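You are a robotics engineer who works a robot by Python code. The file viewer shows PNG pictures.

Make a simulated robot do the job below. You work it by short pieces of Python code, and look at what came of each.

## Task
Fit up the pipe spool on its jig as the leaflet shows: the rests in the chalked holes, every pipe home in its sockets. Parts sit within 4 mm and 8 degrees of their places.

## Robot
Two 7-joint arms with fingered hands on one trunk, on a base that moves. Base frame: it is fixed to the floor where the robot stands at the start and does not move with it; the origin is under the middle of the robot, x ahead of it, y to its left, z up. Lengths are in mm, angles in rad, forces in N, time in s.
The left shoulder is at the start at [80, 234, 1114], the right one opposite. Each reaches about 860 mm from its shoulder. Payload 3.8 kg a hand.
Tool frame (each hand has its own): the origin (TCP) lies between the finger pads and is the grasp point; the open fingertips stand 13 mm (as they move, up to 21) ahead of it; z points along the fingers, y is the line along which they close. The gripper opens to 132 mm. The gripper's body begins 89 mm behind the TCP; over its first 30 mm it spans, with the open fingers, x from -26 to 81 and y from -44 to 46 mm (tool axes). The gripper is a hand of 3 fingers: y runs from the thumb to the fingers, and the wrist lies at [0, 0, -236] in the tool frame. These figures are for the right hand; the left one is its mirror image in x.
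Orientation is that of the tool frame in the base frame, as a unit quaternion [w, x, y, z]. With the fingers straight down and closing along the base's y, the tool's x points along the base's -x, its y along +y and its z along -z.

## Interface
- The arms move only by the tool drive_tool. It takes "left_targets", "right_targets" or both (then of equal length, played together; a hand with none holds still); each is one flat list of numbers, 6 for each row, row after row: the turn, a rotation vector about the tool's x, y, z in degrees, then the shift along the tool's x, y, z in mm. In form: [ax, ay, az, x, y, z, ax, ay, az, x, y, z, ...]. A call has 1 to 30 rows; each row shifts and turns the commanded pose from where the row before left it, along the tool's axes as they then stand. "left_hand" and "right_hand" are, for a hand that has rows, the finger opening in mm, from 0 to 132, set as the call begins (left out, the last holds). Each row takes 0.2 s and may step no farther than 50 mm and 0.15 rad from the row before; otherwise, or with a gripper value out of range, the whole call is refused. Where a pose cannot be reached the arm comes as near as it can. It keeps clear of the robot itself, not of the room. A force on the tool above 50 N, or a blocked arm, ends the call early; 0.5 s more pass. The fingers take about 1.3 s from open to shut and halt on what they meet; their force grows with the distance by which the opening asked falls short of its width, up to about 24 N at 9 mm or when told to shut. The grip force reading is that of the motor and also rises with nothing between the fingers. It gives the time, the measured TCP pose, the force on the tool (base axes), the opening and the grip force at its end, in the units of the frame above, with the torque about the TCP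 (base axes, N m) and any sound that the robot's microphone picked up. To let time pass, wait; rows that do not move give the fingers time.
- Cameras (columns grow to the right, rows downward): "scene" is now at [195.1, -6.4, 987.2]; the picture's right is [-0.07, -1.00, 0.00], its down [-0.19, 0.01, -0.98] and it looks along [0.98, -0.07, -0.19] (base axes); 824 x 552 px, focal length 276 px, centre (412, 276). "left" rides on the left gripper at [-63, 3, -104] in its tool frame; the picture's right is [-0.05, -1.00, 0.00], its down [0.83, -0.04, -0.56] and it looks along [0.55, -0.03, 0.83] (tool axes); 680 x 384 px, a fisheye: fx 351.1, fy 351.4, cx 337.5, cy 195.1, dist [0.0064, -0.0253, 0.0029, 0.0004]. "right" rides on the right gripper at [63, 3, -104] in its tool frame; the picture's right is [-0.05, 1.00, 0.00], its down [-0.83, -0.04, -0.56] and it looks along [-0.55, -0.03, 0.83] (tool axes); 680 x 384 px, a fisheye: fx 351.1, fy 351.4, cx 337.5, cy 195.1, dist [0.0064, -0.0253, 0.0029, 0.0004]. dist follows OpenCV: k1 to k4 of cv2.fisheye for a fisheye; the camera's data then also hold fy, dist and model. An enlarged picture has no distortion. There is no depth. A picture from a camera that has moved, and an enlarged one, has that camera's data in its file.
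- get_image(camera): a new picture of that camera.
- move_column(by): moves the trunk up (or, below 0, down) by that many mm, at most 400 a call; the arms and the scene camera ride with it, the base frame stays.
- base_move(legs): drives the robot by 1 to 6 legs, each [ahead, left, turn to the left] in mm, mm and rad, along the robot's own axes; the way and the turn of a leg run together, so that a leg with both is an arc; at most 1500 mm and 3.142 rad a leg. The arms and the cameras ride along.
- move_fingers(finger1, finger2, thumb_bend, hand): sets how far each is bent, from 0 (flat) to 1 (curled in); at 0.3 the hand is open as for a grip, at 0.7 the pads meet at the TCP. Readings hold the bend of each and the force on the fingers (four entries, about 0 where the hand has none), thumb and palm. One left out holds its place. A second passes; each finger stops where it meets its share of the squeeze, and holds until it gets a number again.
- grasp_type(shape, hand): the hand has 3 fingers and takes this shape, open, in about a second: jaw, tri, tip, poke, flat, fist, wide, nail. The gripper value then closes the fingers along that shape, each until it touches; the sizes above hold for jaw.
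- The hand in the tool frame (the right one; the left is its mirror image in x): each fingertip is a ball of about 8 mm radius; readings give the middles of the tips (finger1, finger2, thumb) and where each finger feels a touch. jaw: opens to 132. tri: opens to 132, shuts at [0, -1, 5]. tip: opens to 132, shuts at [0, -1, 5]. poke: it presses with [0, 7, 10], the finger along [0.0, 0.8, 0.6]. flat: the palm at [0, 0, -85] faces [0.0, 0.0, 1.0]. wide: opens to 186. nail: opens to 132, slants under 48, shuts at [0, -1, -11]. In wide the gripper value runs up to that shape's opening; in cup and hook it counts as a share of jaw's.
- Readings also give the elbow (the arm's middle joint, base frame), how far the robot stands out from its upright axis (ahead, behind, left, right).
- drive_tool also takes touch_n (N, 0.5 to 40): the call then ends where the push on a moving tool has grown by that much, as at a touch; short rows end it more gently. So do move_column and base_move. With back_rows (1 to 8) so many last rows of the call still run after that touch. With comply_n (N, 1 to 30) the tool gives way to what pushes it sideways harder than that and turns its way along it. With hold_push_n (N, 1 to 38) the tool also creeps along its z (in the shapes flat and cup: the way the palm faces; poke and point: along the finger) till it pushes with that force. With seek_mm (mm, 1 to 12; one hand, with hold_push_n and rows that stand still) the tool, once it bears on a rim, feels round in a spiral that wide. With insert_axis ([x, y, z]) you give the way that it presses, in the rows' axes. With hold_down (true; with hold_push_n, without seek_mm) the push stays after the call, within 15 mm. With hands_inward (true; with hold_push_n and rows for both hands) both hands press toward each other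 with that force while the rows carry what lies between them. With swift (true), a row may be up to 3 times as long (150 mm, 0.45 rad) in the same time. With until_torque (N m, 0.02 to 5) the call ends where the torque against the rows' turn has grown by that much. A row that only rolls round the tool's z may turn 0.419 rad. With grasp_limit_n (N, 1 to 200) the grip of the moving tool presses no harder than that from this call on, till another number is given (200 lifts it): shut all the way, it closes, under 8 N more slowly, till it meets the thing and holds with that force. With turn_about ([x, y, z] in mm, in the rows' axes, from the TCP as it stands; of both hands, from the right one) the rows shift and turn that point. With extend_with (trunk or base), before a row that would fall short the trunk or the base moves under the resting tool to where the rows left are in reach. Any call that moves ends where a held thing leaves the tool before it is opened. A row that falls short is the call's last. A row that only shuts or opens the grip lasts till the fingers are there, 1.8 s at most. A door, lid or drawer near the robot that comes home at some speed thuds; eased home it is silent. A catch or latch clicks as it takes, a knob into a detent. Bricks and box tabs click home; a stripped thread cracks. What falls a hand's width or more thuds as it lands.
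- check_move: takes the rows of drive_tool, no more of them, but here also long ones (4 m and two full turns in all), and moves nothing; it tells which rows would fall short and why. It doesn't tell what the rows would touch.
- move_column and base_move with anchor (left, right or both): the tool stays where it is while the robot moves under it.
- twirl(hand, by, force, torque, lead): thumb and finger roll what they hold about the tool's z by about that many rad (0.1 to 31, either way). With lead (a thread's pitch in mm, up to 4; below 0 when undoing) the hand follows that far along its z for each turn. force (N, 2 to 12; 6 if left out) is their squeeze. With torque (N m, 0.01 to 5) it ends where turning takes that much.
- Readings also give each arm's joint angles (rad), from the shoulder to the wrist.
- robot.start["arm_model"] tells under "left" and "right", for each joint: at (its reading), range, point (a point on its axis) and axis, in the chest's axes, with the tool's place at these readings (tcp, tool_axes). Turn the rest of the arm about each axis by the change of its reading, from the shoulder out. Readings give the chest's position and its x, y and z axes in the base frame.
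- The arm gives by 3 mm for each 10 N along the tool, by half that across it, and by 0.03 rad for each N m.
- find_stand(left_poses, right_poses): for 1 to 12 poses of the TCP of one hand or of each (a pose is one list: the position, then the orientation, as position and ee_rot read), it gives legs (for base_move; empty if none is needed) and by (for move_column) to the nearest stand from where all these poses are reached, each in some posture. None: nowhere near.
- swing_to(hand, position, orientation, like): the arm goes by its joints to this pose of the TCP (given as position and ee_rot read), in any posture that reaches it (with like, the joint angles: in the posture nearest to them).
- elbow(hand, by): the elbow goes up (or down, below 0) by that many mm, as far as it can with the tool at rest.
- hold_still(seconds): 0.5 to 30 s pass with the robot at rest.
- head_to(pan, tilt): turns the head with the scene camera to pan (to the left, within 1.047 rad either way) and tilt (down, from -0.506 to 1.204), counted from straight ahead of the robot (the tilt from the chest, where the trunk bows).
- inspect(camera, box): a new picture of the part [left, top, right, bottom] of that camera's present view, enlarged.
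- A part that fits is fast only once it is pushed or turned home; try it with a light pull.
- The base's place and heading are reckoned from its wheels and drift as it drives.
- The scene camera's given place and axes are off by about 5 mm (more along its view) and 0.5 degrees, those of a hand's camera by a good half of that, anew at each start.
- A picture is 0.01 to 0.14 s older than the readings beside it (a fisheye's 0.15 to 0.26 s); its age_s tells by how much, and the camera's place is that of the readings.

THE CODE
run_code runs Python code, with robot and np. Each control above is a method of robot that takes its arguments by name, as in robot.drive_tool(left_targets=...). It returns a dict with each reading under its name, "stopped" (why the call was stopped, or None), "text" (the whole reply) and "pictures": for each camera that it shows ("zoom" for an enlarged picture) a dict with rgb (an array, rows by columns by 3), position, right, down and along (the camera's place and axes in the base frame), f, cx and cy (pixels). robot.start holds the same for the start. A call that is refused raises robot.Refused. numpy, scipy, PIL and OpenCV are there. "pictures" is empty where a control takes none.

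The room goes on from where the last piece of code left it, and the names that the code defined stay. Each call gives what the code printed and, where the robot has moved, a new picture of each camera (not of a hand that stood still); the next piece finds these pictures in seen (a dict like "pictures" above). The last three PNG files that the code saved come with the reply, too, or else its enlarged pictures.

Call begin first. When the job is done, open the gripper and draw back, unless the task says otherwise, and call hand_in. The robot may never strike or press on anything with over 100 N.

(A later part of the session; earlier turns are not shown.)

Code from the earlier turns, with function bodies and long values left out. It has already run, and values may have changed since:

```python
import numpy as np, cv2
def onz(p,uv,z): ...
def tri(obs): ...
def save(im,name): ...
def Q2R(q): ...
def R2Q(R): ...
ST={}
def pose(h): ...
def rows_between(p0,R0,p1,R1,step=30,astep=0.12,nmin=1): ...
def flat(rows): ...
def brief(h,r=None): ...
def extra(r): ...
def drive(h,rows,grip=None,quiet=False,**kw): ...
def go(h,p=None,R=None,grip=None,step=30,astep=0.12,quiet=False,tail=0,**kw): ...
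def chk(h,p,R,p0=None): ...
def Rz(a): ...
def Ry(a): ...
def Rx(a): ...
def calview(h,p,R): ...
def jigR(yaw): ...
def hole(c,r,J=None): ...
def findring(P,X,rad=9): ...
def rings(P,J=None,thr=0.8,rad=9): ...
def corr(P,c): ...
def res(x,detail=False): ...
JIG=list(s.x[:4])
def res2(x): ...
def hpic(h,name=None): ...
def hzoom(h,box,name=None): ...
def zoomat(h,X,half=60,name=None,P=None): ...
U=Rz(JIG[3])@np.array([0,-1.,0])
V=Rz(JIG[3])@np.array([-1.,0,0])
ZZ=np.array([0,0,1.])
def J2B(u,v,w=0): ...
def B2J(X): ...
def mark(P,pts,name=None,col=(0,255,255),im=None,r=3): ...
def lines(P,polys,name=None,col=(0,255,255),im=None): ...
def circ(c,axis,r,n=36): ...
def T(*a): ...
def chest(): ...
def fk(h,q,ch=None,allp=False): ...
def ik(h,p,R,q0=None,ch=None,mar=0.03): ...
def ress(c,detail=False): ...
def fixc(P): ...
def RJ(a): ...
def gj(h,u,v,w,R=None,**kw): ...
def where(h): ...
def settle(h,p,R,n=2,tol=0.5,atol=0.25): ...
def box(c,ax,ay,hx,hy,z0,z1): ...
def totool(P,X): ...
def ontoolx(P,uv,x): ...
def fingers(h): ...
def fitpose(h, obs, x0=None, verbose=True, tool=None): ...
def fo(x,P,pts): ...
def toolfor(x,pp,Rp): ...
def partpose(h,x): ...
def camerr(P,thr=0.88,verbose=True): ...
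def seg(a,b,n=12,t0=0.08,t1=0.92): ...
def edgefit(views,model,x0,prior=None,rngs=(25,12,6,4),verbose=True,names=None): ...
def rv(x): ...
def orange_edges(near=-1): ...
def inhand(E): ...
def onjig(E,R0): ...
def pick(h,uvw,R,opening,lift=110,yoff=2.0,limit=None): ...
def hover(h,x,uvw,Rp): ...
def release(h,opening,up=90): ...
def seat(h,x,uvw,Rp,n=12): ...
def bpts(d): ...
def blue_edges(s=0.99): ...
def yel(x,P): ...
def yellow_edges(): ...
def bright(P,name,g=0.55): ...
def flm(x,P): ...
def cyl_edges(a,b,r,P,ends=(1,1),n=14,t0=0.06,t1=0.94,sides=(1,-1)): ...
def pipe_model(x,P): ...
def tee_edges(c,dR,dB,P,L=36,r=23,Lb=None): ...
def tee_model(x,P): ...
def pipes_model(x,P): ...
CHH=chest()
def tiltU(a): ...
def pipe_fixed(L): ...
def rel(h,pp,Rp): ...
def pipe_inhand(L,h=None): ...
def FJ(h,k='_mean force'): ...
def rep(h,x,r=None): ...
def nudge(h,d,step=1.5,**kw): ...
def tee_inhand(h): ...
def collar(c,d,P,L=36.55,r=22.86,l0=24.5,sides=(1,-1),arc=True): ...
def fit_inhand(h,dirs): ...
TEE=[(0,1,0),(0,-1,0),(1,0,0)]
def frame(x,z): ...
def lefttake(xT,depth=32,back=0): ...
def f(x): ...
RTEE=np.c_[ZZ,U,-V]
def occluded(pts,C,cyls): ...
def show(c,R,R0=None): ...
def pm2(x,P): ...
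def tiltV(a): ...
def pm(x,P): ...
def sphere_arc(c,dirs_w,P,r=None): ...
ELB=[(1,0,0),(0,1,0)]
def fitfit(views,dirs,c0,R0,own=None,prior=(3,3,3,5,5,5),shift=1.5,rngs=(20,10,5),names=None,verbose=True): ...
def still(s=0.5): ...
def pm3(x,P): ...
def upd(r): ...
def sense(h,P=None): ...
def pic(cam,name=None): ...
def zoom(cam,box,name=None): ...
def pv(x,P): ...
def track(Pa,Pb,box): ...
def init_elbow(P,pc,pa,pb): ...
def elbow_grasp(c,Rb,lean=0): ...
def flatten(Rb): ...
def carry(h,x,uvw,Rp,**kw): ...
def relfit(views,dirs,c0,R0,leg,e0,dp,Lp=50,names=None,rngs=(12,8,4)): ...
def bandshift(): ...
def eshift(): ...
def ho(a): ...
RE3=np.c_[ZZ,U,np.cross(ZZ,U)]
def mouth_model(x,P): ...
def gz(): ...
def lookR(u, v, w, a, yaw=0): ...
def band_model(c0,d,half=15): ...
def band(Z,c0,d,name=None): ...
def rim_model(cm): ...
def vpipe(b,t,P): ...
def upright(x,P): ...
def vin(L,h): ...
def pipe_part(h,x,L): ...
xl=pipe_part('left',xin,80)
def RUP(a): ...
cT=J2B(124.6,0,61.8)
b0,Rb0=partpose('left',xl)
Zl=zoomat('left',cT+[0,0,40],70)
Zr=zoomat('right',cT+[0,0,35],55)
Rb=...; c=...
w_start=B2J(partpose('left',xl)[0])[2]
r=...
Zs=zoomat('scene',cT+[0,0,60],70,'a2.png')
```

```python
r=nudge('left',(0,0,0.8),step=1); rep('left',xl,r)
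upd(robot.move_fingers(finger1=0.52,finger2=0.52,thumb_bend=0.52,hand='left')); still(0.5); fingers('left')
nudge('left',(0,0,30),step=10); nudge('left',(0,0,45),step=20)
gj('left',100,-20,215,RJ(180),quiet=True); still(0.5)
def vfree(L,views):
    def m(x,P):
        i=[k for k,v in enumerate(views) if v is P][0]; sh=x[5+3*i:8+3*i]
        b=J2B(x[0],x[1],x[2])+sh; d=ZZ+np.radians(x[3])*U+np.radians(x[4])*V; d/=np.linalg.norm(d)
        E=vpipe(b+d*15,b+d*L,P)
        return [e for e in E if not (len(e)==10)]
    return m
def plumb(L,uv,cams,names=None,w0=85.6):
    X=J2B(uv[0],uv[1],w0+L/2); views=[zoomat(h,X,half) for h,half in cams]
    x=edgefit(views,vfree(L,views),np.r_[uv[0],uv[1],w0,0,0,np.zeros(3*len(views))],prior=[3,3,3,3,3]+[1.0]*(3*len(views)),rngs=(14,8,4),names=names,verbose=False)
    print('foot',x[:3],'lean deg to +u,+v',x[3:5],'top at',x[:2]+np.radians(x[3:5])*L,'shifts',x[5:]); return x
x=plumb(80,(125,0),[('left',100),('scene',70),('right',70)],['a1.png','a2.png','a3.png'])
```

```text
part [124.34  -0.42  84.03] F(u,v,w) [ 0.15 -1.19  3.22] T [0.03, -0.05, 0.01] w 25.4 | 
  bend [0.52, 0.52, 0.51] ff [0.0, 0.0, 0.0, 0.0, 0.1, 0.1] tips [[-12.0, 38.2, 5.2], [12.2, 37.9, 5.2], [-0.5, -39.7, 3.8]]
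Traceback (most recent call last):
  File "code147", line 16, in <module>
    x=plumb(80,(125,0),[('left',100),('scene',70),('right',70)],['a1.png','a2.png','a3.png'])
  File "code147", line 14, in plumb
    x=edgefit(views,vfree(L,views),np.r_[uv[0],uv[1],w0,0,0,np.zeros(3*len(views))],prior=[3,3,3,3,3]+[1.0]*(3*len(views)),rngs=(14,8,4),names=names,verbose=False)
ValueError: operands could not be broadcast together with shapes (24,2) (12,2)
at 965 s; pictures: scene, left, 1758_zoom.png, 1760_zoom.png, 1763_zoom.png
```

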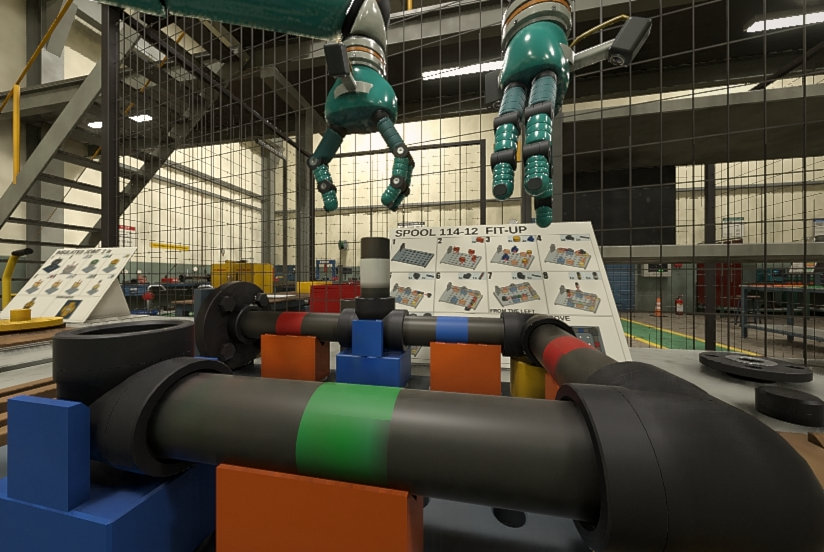

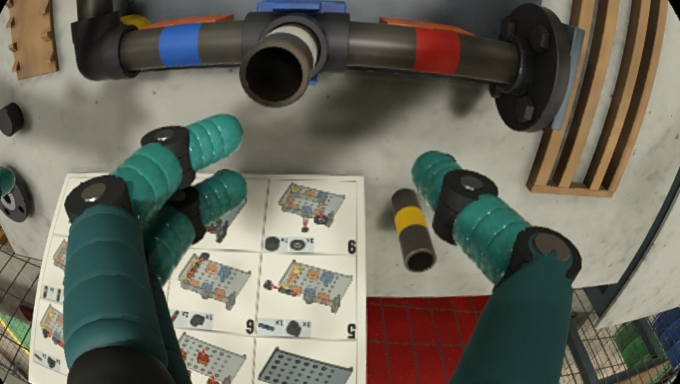

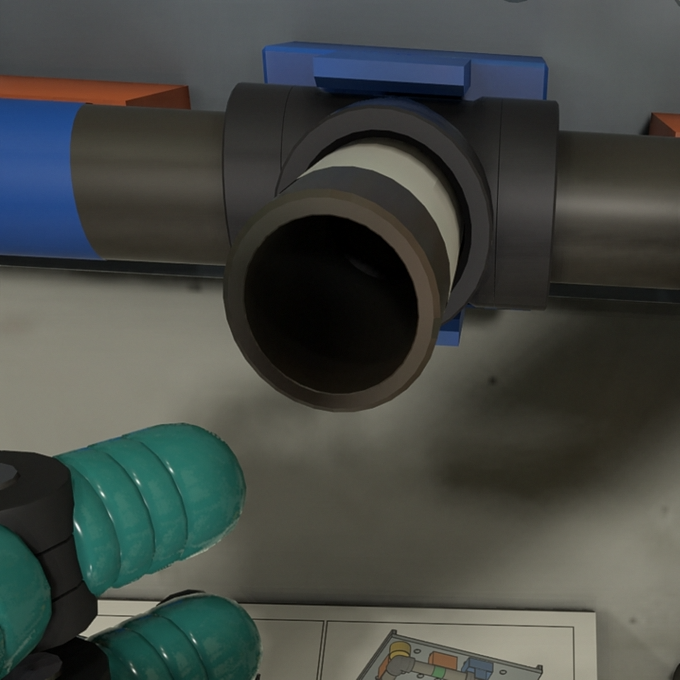

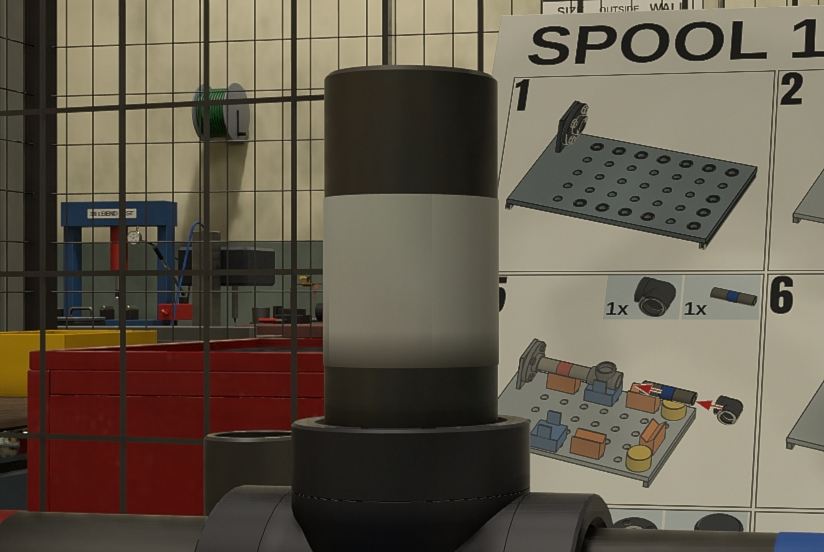

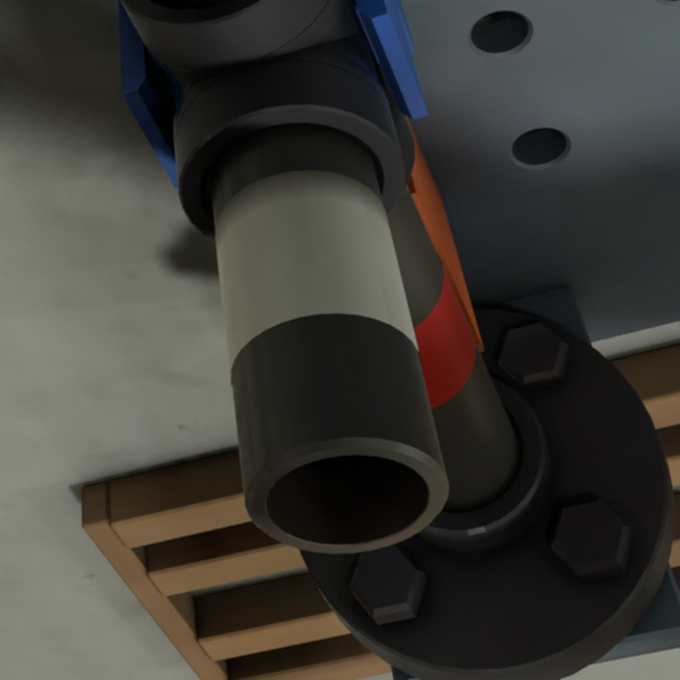

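```python
def vmodel(b,d,L,P,above):
    t=b+d*L; e=np.asarray(P['position'],float)-t; e-=d*(e@d); e/=np.linalg.norm(e); f=np.cross(d,e)
    E=cyl_edges(b+d*18,t,16.7,P,ends=(0,0),n=16)
    if above:
        a=np.linspace(0,2*np.pi,25)[:-1]; E.append(t+13.32*(np.cos(a)[:,None]*e+np.sin(a)[:,None]*f))
    a=np.linspace(-1.2,1.2,12); s=-1 if above else 1
    E.append(t-d*0.5+16.5*s*(np.cos(a)[:,None]*e+np.sin(a)[:,None]*f))
    a=np.linspace(-1.0,1.0,12)
    for k in (-16,16): E.append(b+d*(L/2+k)+16.8*(np.cos(a)[:,None]*e+np.sin(a)[:,None]*f))
    return E
def plumb(L,uv,cams,names=None,w0=85.6,lean=(0,0)):
    X=J2B(uv[0],uv[1],w0+L/2); views=[zoomat(h,X,half) for h,half in cams]
    ab=[B2J(P['position'])[2]>w0+L+20 for P in views]
    def m(x,P):
        i=[k for k,v in enumerate(views) if v is P][0]; sh=x[5+3*i:8+3*i]
        b=J2B(x[0],x[1],x[2])+sh; d=ZZ+np.radians(x[3])*U+np.radians(x[4])*V; d/=np.linalg.norm(d)
        return vmodel(b,d,L,P,ab[i])
    x=edgefit(views,m,np.r_[uv[0],uv[1],w0,lean[0],lean[1],np.zeros(3*len(views))],prior=[3,3,3,3,3]+[1.0]*(3*len(views)),rngs=(14,8,4),names=names,verbose=False)
    print('foot',x[:3],'lean deg to +u,+v',x[3:5],'top at',x[:2]+np.radians(x[3:5])*L,'shifts',x[5:]); return x
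x=plumb(80,(125,0),[('left',100),('scene',70),('right',70)],['a1.png','a2.png','a3.png'])
```

```text
foot [125.36   0.48  84.99] lean deg to +u,+v [-0.09 -0.09] top at [125.24   0.36] shifts [ 1.06 -0.16  0.08 -0.78  0.21 -0.38 -0.07 -0.07  0.19]
at 965 s; pictures: a1.png, a2.png, a3.png
```

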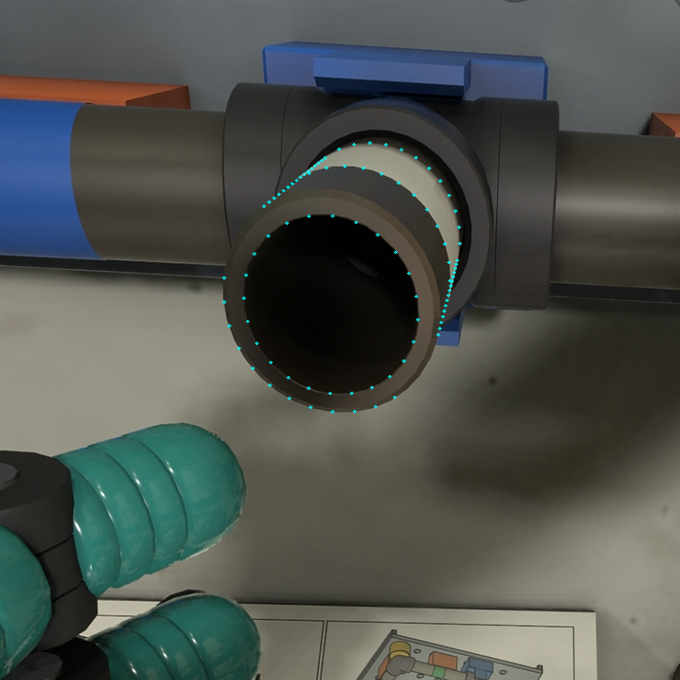

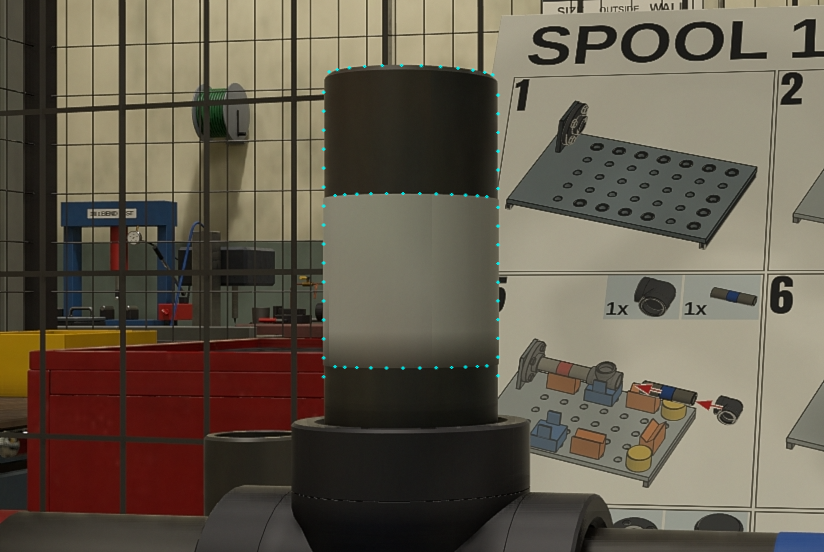

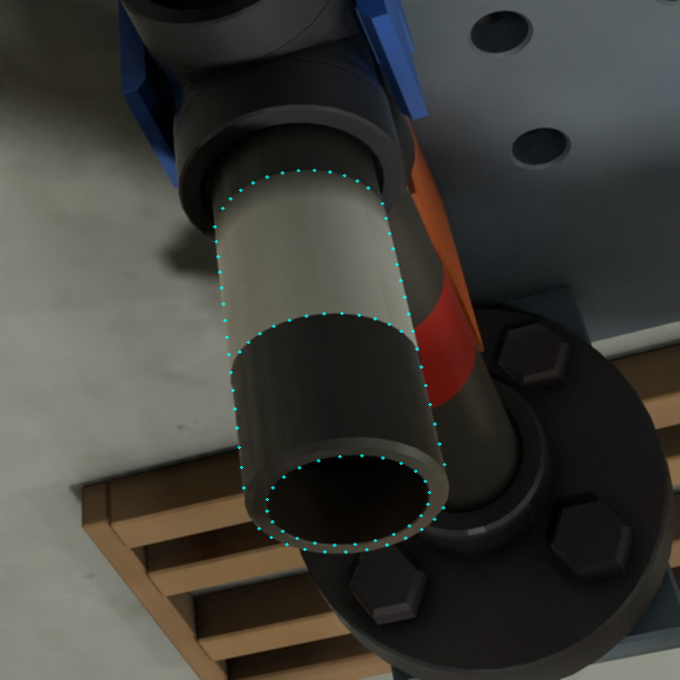

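```python
P=hpic('left'); Pr=hpic('right')
print('leaflet corner',B2J(onz(P,(364,177),JIG[2]-31)))
for w in (0,50,100,150): print(w,B2J(onz(P,(367,383),JIG[2]+w)))
ch=(np.array(ST['chest position']),np.array(ST['chest axes']).T); print(ch)
for yaw in (135,150,165,180):
    for lean in (0,8,14):
        R=RJ(yaw)@Ry(lean)
        out=[]
        for w in (55,150):
            q,e=ik('left',J2B(1.7,-199.5,w),R,q0=ST['left_joint angles'],ch=ch); out.append((round(q[3],2),round(e,3)))
        print(yaw,lean,np.c_[U,V,ZZ].T@R[:,2],out)
```

```text
leaflet corner [  56.82 -168.82  -31.  ]
0 [   3.01 -630.73    0.  ]
50 [  17.69 -526.69   50.  ]
100 [  32.36 -422.65  100.  ]
150 [  47.04 -318.61  150.  ]
(array([  31.7,    0.6, 1106.6]), array([[ 0.92,  0.  ,  0.39],
       [ 0.  ,  1.  ,  0.  ],
       [-0.39,  0.  ,  0.92]]))
135 0 [ 0.  0. -1.] [(np.float64(0.19), 11.998), (np.float64(0.19), 22.91)]
135 8 [ 0.1  -0.1  -0.99] [(np.float64(0.41), 0.039), (np.float64(0.19), 8.405)]
135 14 [ 0.17 -0.17 -0.97] [(np.float64(0.7), 0.013), (np.float64(0.4), 0.041)]
150 0 [ 0.  0. -1.] [(np.float64(0.19), 12.002), (np.float64(0.19), 22.913)]
150 8 [ 0.07 -0.12 -0.99] [(np.float64(0.54), 0.021), (np.float64(0.19), 4.867)]
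150 14 [ 0.12 -0.21 -0.97] [(np.float64(0.81), 0.008), (np.float64(0.6), 0.016)]
165 0 [ 0.  0. -1.] [(np.float64(0.19), 12.004), (np.float64(0.19), 22.916)]
165 8 [ 0.04 -0.13 -0.99] [(np.float64(0.6), 0.015), (np.float64(0.19), 2.571)]
165 14 [ 0.06 -0.23 -0.97] [(np.float64(0.88), 0.006), (np.float64(0.69), 0.011)]
180 0 [ 0.  0. -1.] [(np.float64(0.19), 12.006), (np.float64(0.19), 22.917)]
180 8 [-0.   -0.14 -0.99] [(np.float64(0.62), 0.012), (np.float64(0.2), 1.691)]
180 14 [-0.   -0.24 -0.97] [(np.float64(0.9), 0.004), (np.float64(0.73), 0.008)]
at 965 s; pictures: none, as the robot has not moved
```

```python
Rg=RJ(145)@Ry(10)
gj('left',20,-60,215,RJ(160),grip=56,quiet=True)
gj('left',0,-140,160,Rg,quiet=True)
r=gj('left',1.7,-196,112,Rg,quiet=True,step=15,touch_n=6); print(r['stopped']); still(0.5); where('left'); print(ST['left_joint angles'])
Zy3=zoomat('left',J2B(2,-199,40),90)
xy=edgefit([Zy3],upright,np.array([1.6,-199.5,-32.5,110.]),prior=[5,5,1,1],names=['a2.png']); print(xy)
```

```text
None
left uvw [   2.39 -195.78  112.95] yaw 145.15 z [0.1345, -0.1115, -0.9846]
[2.108, 0.688, -1.386, 0.543, -1.372, 1.573, 1.189]
fit [   2.44 -198.01  -32.43  109.44] n 82 med 0.47 in2px 0.93
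[   2.44 -198.01  -32.43  109.44]
at 972 s; pictures: scene, left, a2.png
```

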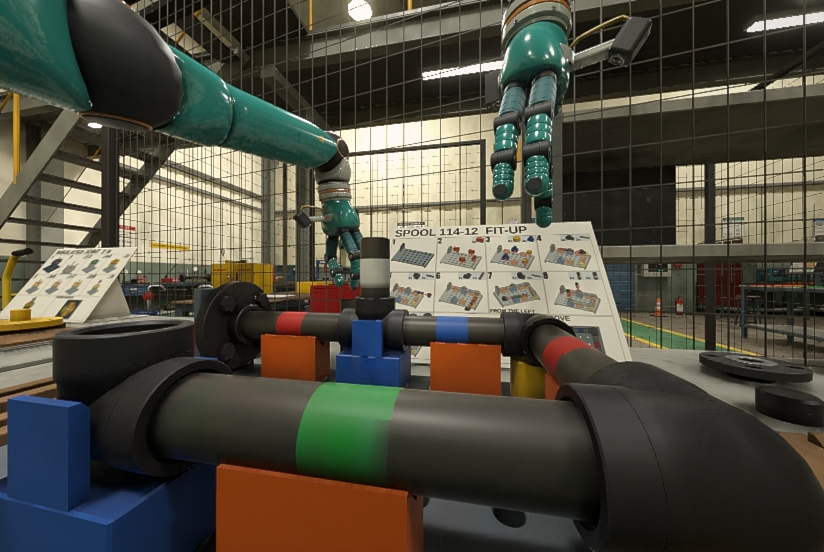

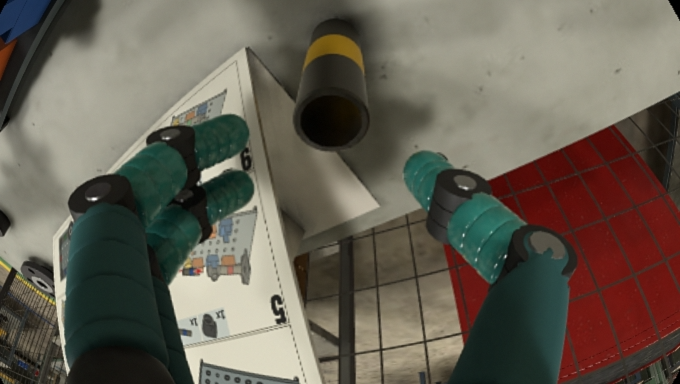

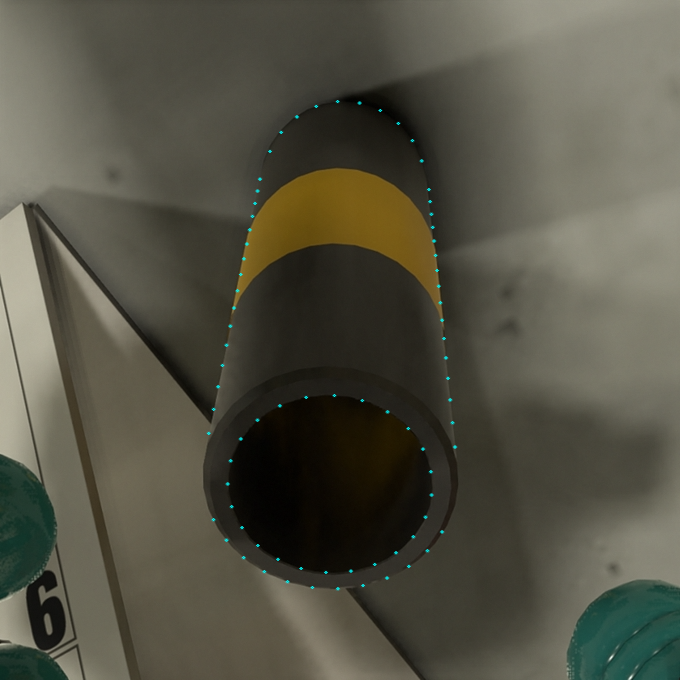

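```python
pg=J2B(2.4,-198.2,52)-4.6*Rg[:,2]-1.5*Rg[:,1]
r=go('left',pg+[0,0,30],Rg,step=10,touch_n=6,quiet=True); assert not r['stopped']
r=go('left',pg,Rg,step=8,touch_n=6,quiet=True); assert not r['stopped']; still(0.5); where('left'); print(B2J(pg))
drive('left',[[0]*6]*2,grip=0); fingers('left')
p0,R0=pose('left')
go('left',p0+[0,0,20],R0,step=7,quiet=True); still(0.5); print(FJ('left'),ST['left_grip_width'])
gj('left',0,-150,130,R0,step=15,quiet=True); gj('left',-5,-120,215,R0,step=20,quiet=True); still(0.5); where('left'); fingers('left')
p,R=pose('left')
Z=zoomat('left',p+R@[0,0,15],130)
d0=R0.T@(-ZZ); t0=R0.T@(J2B(2.4,-198.2,77.5)-p0); print(t0,d0)
xin=edgefit([Z],vin(110,'left'),np.r_[t0,-np.degrees(d0[1]),np.degrees(d0[0])],prior=[2,2,2,4,4],names=['a1.png'],rngs=(25,14,8,4)); print(xin)
```

```text
left uvw [   1.51 -196.27   58.25] yaw 144.59 z [0.1256, -0.1185, -0.985]
[   0.71 -198.41   56.53]
left t 977.6 p [711.  186.5 950.8] z [0.126, -0.118, -0.985] y [-0.658, -0.753, 0.006] F [1.0, -0.3, 0.6] T [-0.03, 0.0, 0.02] w 27.0 gf 16.4 stop: None
  bend [0.63, 0.62, 0.62] ff [6.0, 6.5, 0.0, 0.1, 12.6, 0.0] tips [[-12.5, 20.1, 4.4], [12.9, 20.9, 5.0], [0.7, -22.2, 3.7]]
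[ 0.06  0.05 -2.15] 26.5
left uvw [  -4.04 -120.81  215.22] yaw 144.71 z [0.1296, -0.1149, -0.9849]
  bend [0.63, 0.63, 0.62] ff [10.0, 11.7, 0.0, 0.1, 21.1, 0.1] tips [[-12.5, 20.1, 4.4], [11.8, 21.2, 5.6], [0.0, -20.3, 3.1]]
[  5.32  -0.16 -19.82] [-0.17 -0.01  0.99]
fit [  5.25   1.06 -18.87   1.09  -9.83] n 83 med 0.44 in2px 0.96
[  5.25   1.06 -18.87   1.09  -9.83]
at 983 s; pictures: scene, left, a1.png
```

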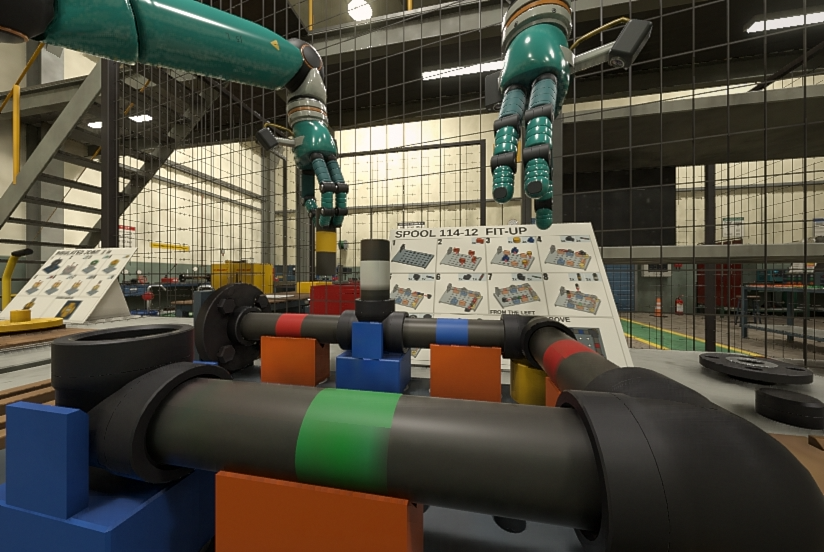

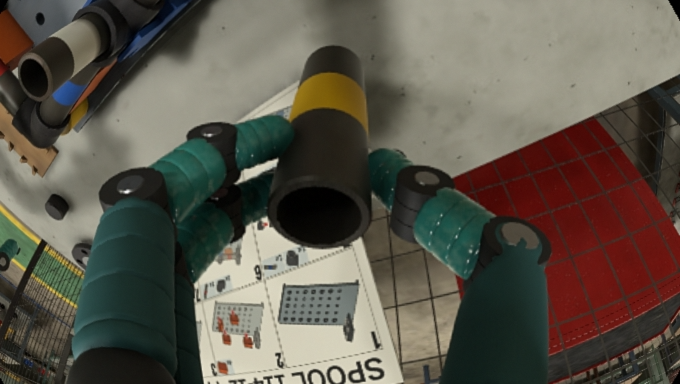

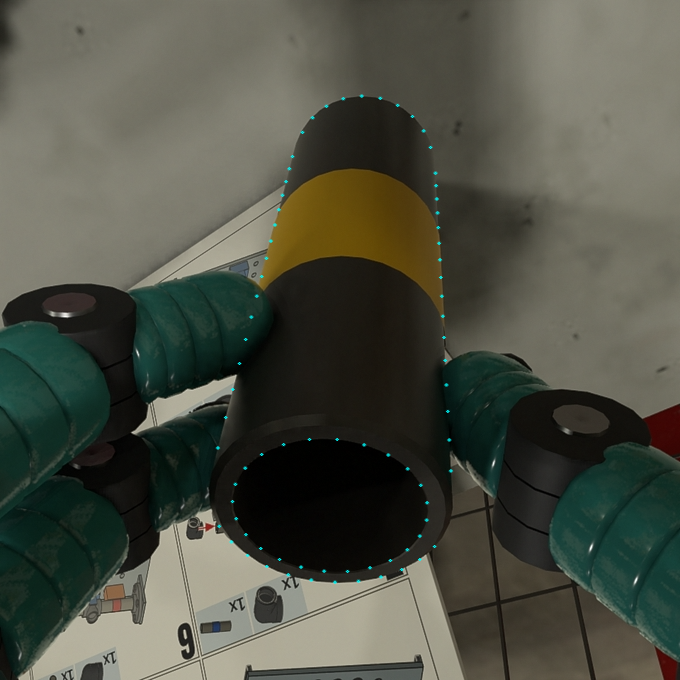

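```python
xl=pipe_part('left',xin,110); print(B2J(partpose('left',xl)[0]))
for yaw in (60,90,120):
    pt,Rt=toolfor(xl,J2B(75.5,199,86),RUP(yaw)); print(yaw,ik('left',pt,Rt,q0=[1.7,1.3,-1.3,2,-1.2,1.5,0.5],ch=CHH))
carry('left',xl,(10,-60,140),RUP(130)); carry('left',xl,(10,70,140),RUP(100))
r=upd(robot.move_column(by=74)); print(r['stopped'],ST['chest position'])
upd(robot.head_to(pan=0.8,tilt=0.3))
gj('right',270,110,240,RJ(80),quiet=True); gj('right',240,185,175,RJ(90),quiet=True); where('right'); print(ST['right_joint angles'])
carry('left',xl,(75.8,199,135),RUP(90)); still(0.5); carry('left',xl,(75.8,199,110),RUP(90),step=8,touch_n=5); still(0.5)
b0,Rb0=partpose('left',xl); print(B2J(b0)); print(ST['left_joint angles'])
cE3=J2B(75.8,199,62)
Zl=zoomat('left',cE3+[0,0,40],60); Zs=zoomat('scene',cE3+[0,0,35],85); Zr=zoomat('right',cE3+[0,0,35],60)
d,c,Rb=relfit([Zl,Zs,Zr],ELB,cE3,Rz(-1)@RE3,0,b0,Rb0[:,2],Lp=35,names=['a1.png','a2.png','a3.png'],rngs=(25,14,8,4))
```

```text
[  -3.49 -123.1   124.73]
60 (array([ 1.77,  1.29, -1.25,  2.21, -1.08,  1.47,  0.68]), 0.0009543944200054356)
90 (array([ 1.81,  1.36, -1.28,  2.28, -1.12,  1.38,  1.21]), 0.003121521015971851)
120 (array([ 1.86,  1.39, -1.31,  2.36, -1.19,  1.33,  1.79]), 0.005823675715136267)
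None [-14.4, -0.0, 1182.5]
right uvw [239.64 185.78 175.46] yaw 90.3 z [0.0042, -0.0016, -1.0]
[1.81, 0.705, -1.133, 2.051, 1.847, -1.651, -1.288]
[ 75.73 198.23 109.84]
[1.604, 1.29, -0.951, 2.246, -1.124, 1.569, 1.276]
pipe end [ 76.43 198.9  111.37] minus mouth [ 1.04 -0.7  12.61] fitting [ 75.23 199.52  62.22] turn [ 0.12 -0.26 -0.56]
at 995 s; pictures: scene, right, left, a1.png, a2.png, a3.png
```

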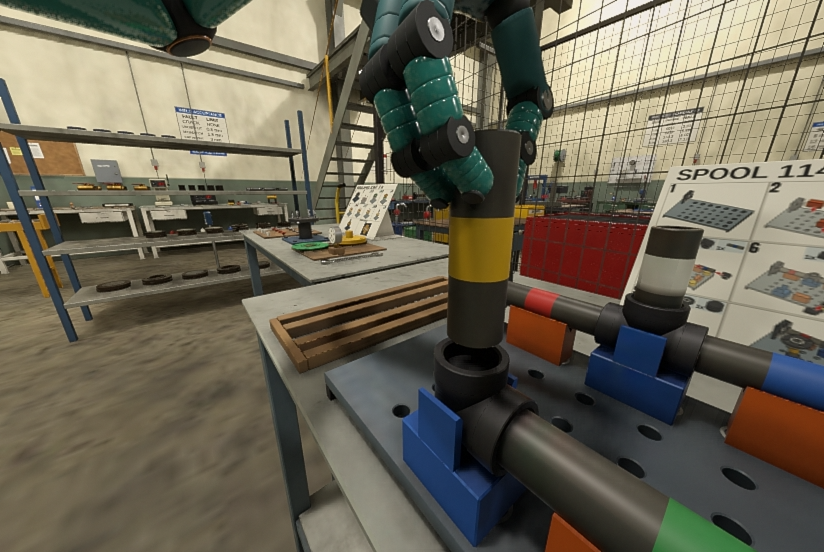

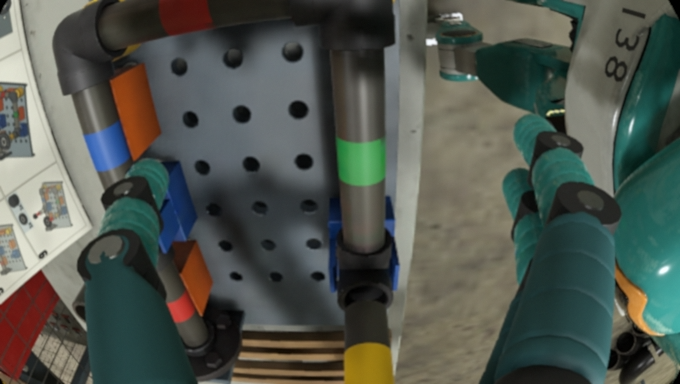

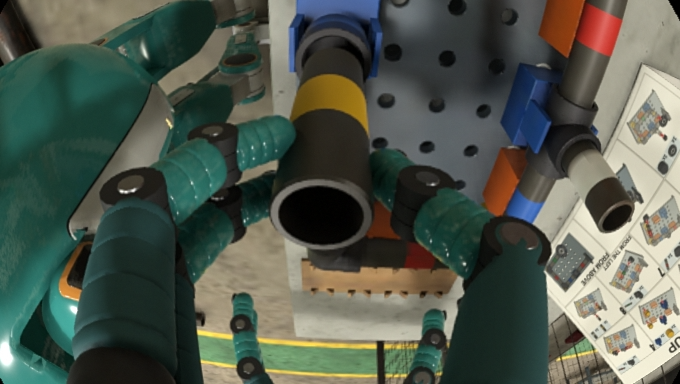

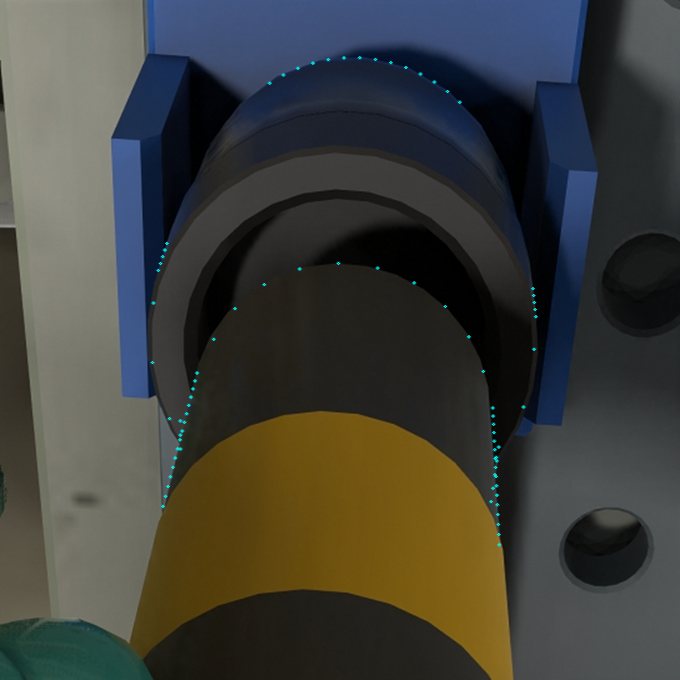

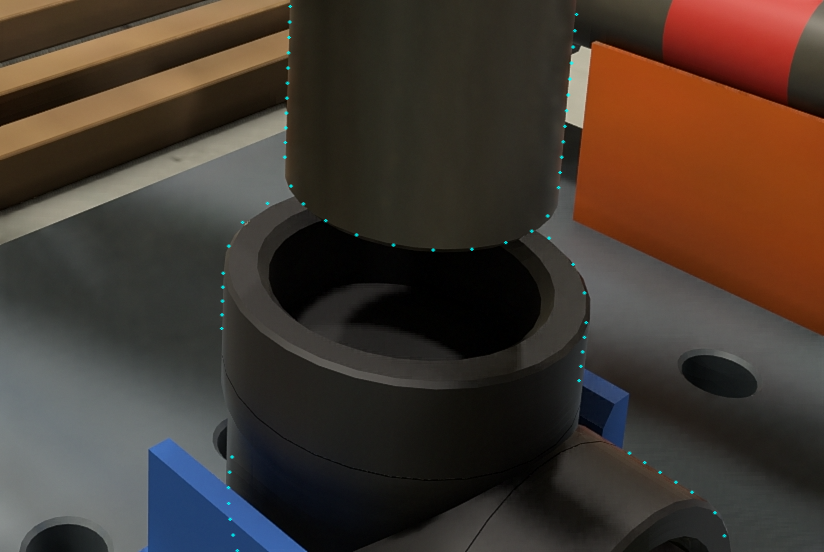

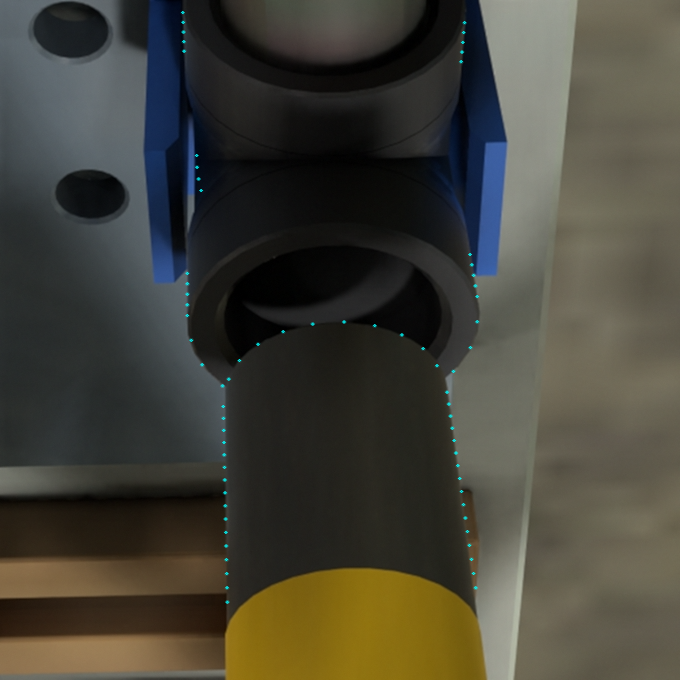

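```python
r=nudge('left',(-1.0,0.7,-9),step=3,touch_n=5); rep('left',xl,r)
b0,Rb0=partpose('left',xl)
Zl=zoomat('left',cE3+[0,0,40],60); Zs=zoomat('scene',cE3+[0,0,35],85); Zr=zoomat('right',cE3+[0,0,35],60)
d,c,Rb=relfit([Zl,Zs,Zr],ELB,c,Rb,0,b0+U*0.7+V*0.7+ZZ*1.5,Rb0[:,2],Lp=35,names=['a1.png','a2.png','a3.png'],rngs=(12,8,4))
```

```text
part [ 74.98 198.61 101.23] F(u,v,w) [ 0.04  0.51 -2.45] T [0.02, -0.01, 0.0] w 26.3 | 
pipe end [ 75.77 199.59 102.72] minus mouth [ 0.27 -0.12  3.34] fitting [ 75.15 199.52  62.82] turn [ 0.17 -0.29  0.08]
at 996 s; pictures: scene, left, a1.png, a2.png, a3.png
```

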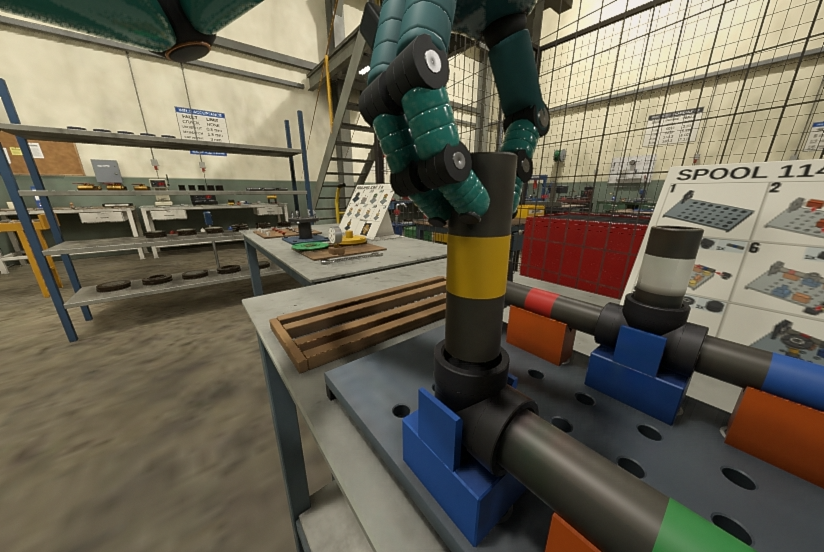

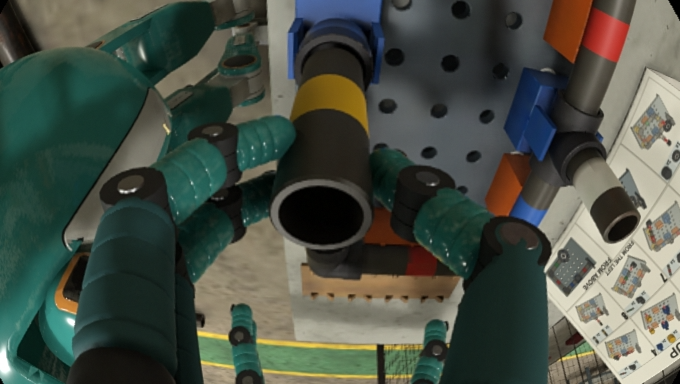

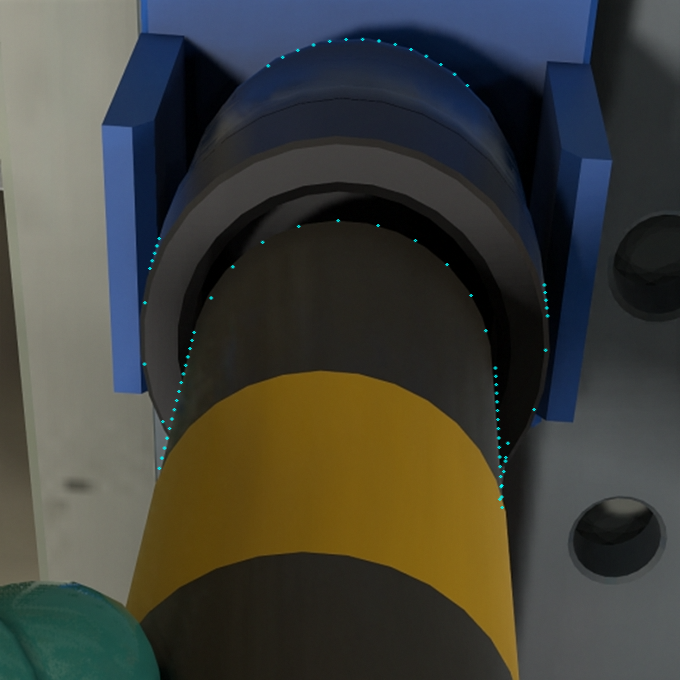

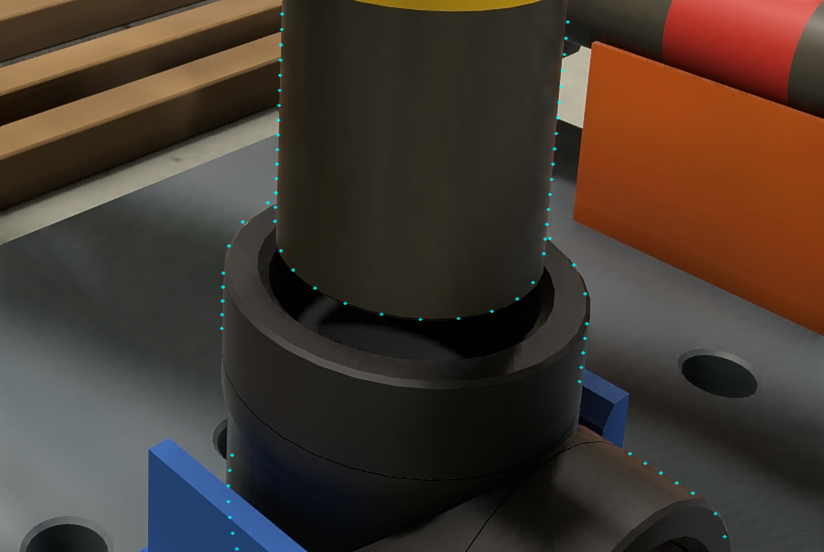

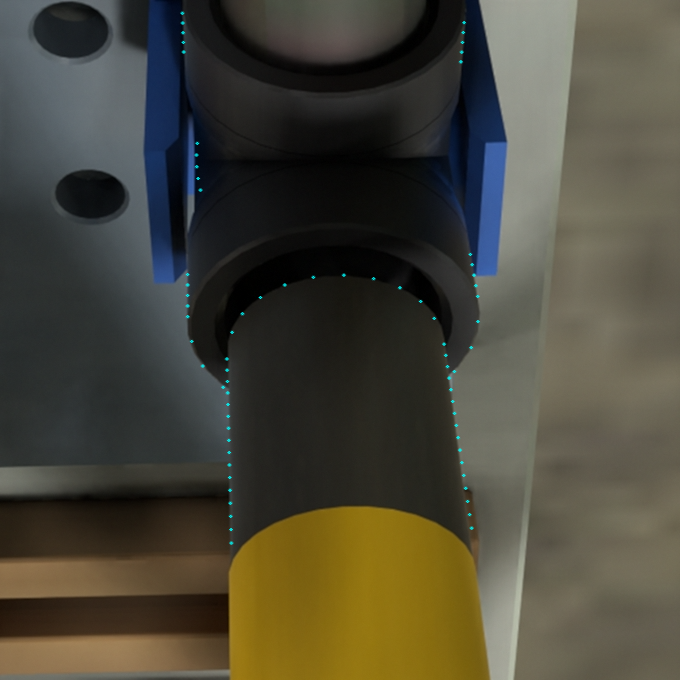

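```python
w_start=B2J(partpose('left',xl)[0])[2]
r=nudge('left',(-0.2,0.1,-9),step=1.5,touch_n=5); rep('left',xl,r)
for i in range(8):
    F=FJ('left')
    if F[2]>1.5: break
    r=nudge('left',(0,0,-2.5 if i<2 else -1.2),step=1,touch_n=8); rep('left',xl,r)
print('went down',w_start-B2J(partpose('left',xl)[0])[2])
Zs=zoomat('scene',cE3+[0,0,35],85,'a2.png')
```

```text
part [ 76.2  199.9   91.02] F(u,v,w) [-0.19 -0.35 -2.65] T [0.03, -0.05, -0.01] w 26.3 | 
part [ 75.58 200.    89.2 ] F(u,v,w) [-0.26 -0.5  -2.51] T [-0.02, -0.04, 0.02] w 26.3 | 
part [ 74.56 199.91  86.34] F(u,v,w) [-0.25 -0.4  -2.22] T [0.01, -0.03, 0.01] w 26.3 | 
part [ 74.92 199.78  85.26] F(u,v,w) [-0.45  0.15 -2.46] T [0.0, -0.01, 0.0] w 26.3 | 
part [ 76.24 200.01  83.97] F(u,v,w) [-0.18 -0.33 -1.09] T [-0.03, -0.05, 0.0] w 26.3 | 
part [ 76.24 199.99  83.69] F(u,v,w) [-0.03  0.31  2.55] T [0.0, -0.04, 0.01] w 26.4 | 
went down 17.545878020869623
at 1005 s; pictures: scene, left, a2.png
```

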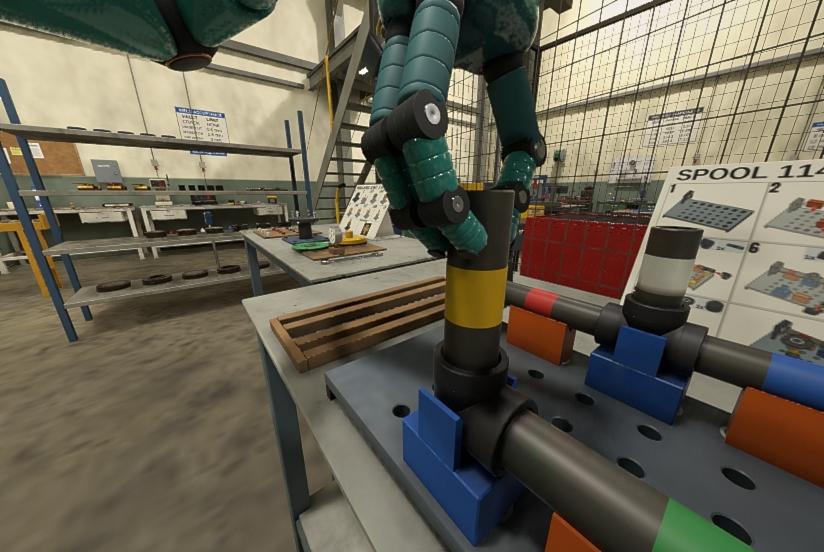

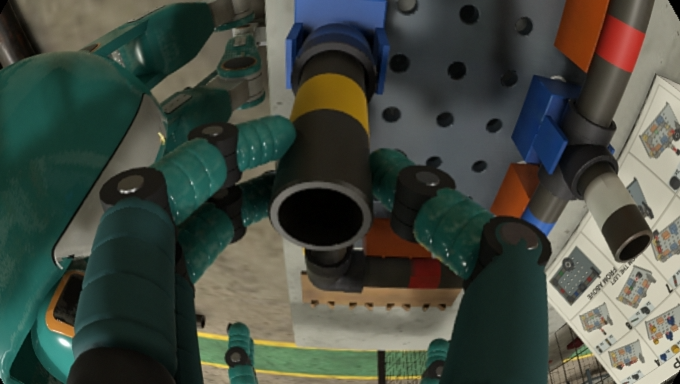

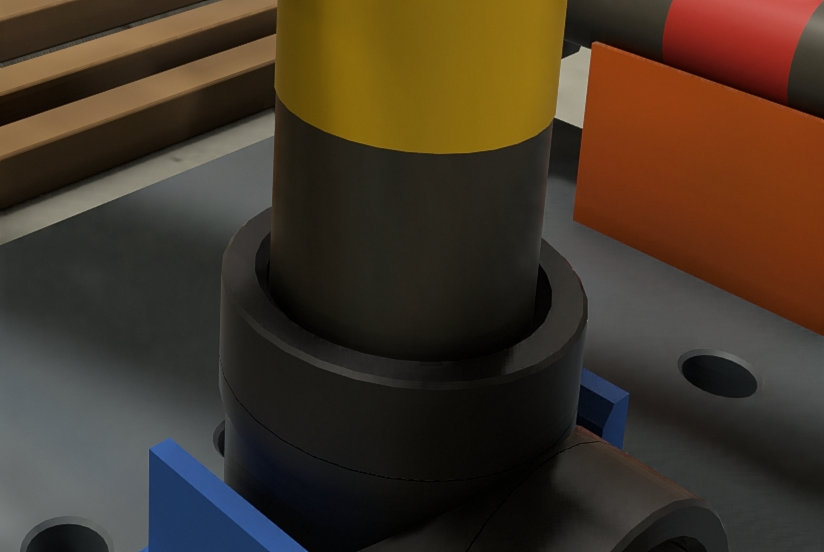

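```python
r=nudge('left',(0,0,0.6),step=1); rep('left',xl,r)
upd(robot.move_fingers(finger1=0.52,finger2=0.52,thumb_bend=0.52,hand='left')); still(0.5); fingers('left')
nudge('left',(0,0,30),step=10); nudge('left',(0,0,35),step=20)
gj('left',-40,170,235,RJ(90),quiet=True,grip=130); gj('left',-70,170,190,RJ(90)@Ry(10),quiet=True)
gj('right',250,185,215,RJ(90)@Ry(-10),quiet=True); still(0.5)
x=plumb(110,(75.3,199.6),[('left',90),('scene',150),('right',90)],['a1.png','a2.png','a3.png'],w0=85.2)
```

```text
part [ 76.14 200.02  83.82] F(u,v,w) [-0.31 -0.55  0.64] T [0.02, -0.02, 0.01] w 26.4 | 
  bend [0.52, 0.52, 0.52] ff [0.0, 0.1, 0.0, 0.0, 0.1, 0.0] tips [[-12.6, 38.0, 4.3], [11.6, 37.8, 5.0], [0.0, -38.8, 4.6]]
foot [ 75.43 200.83  84.49] lean deg to +u,+v [-0.2  -0.15] top at [ 75.05 200.55] shifts [ 1.   -2.32 -0.04 -0.16  0.25  0.16 -0.67  0.13 -0.19]
at 1013 s; pictures: scene, right, left, a1.png, a2.png, a3.png
```

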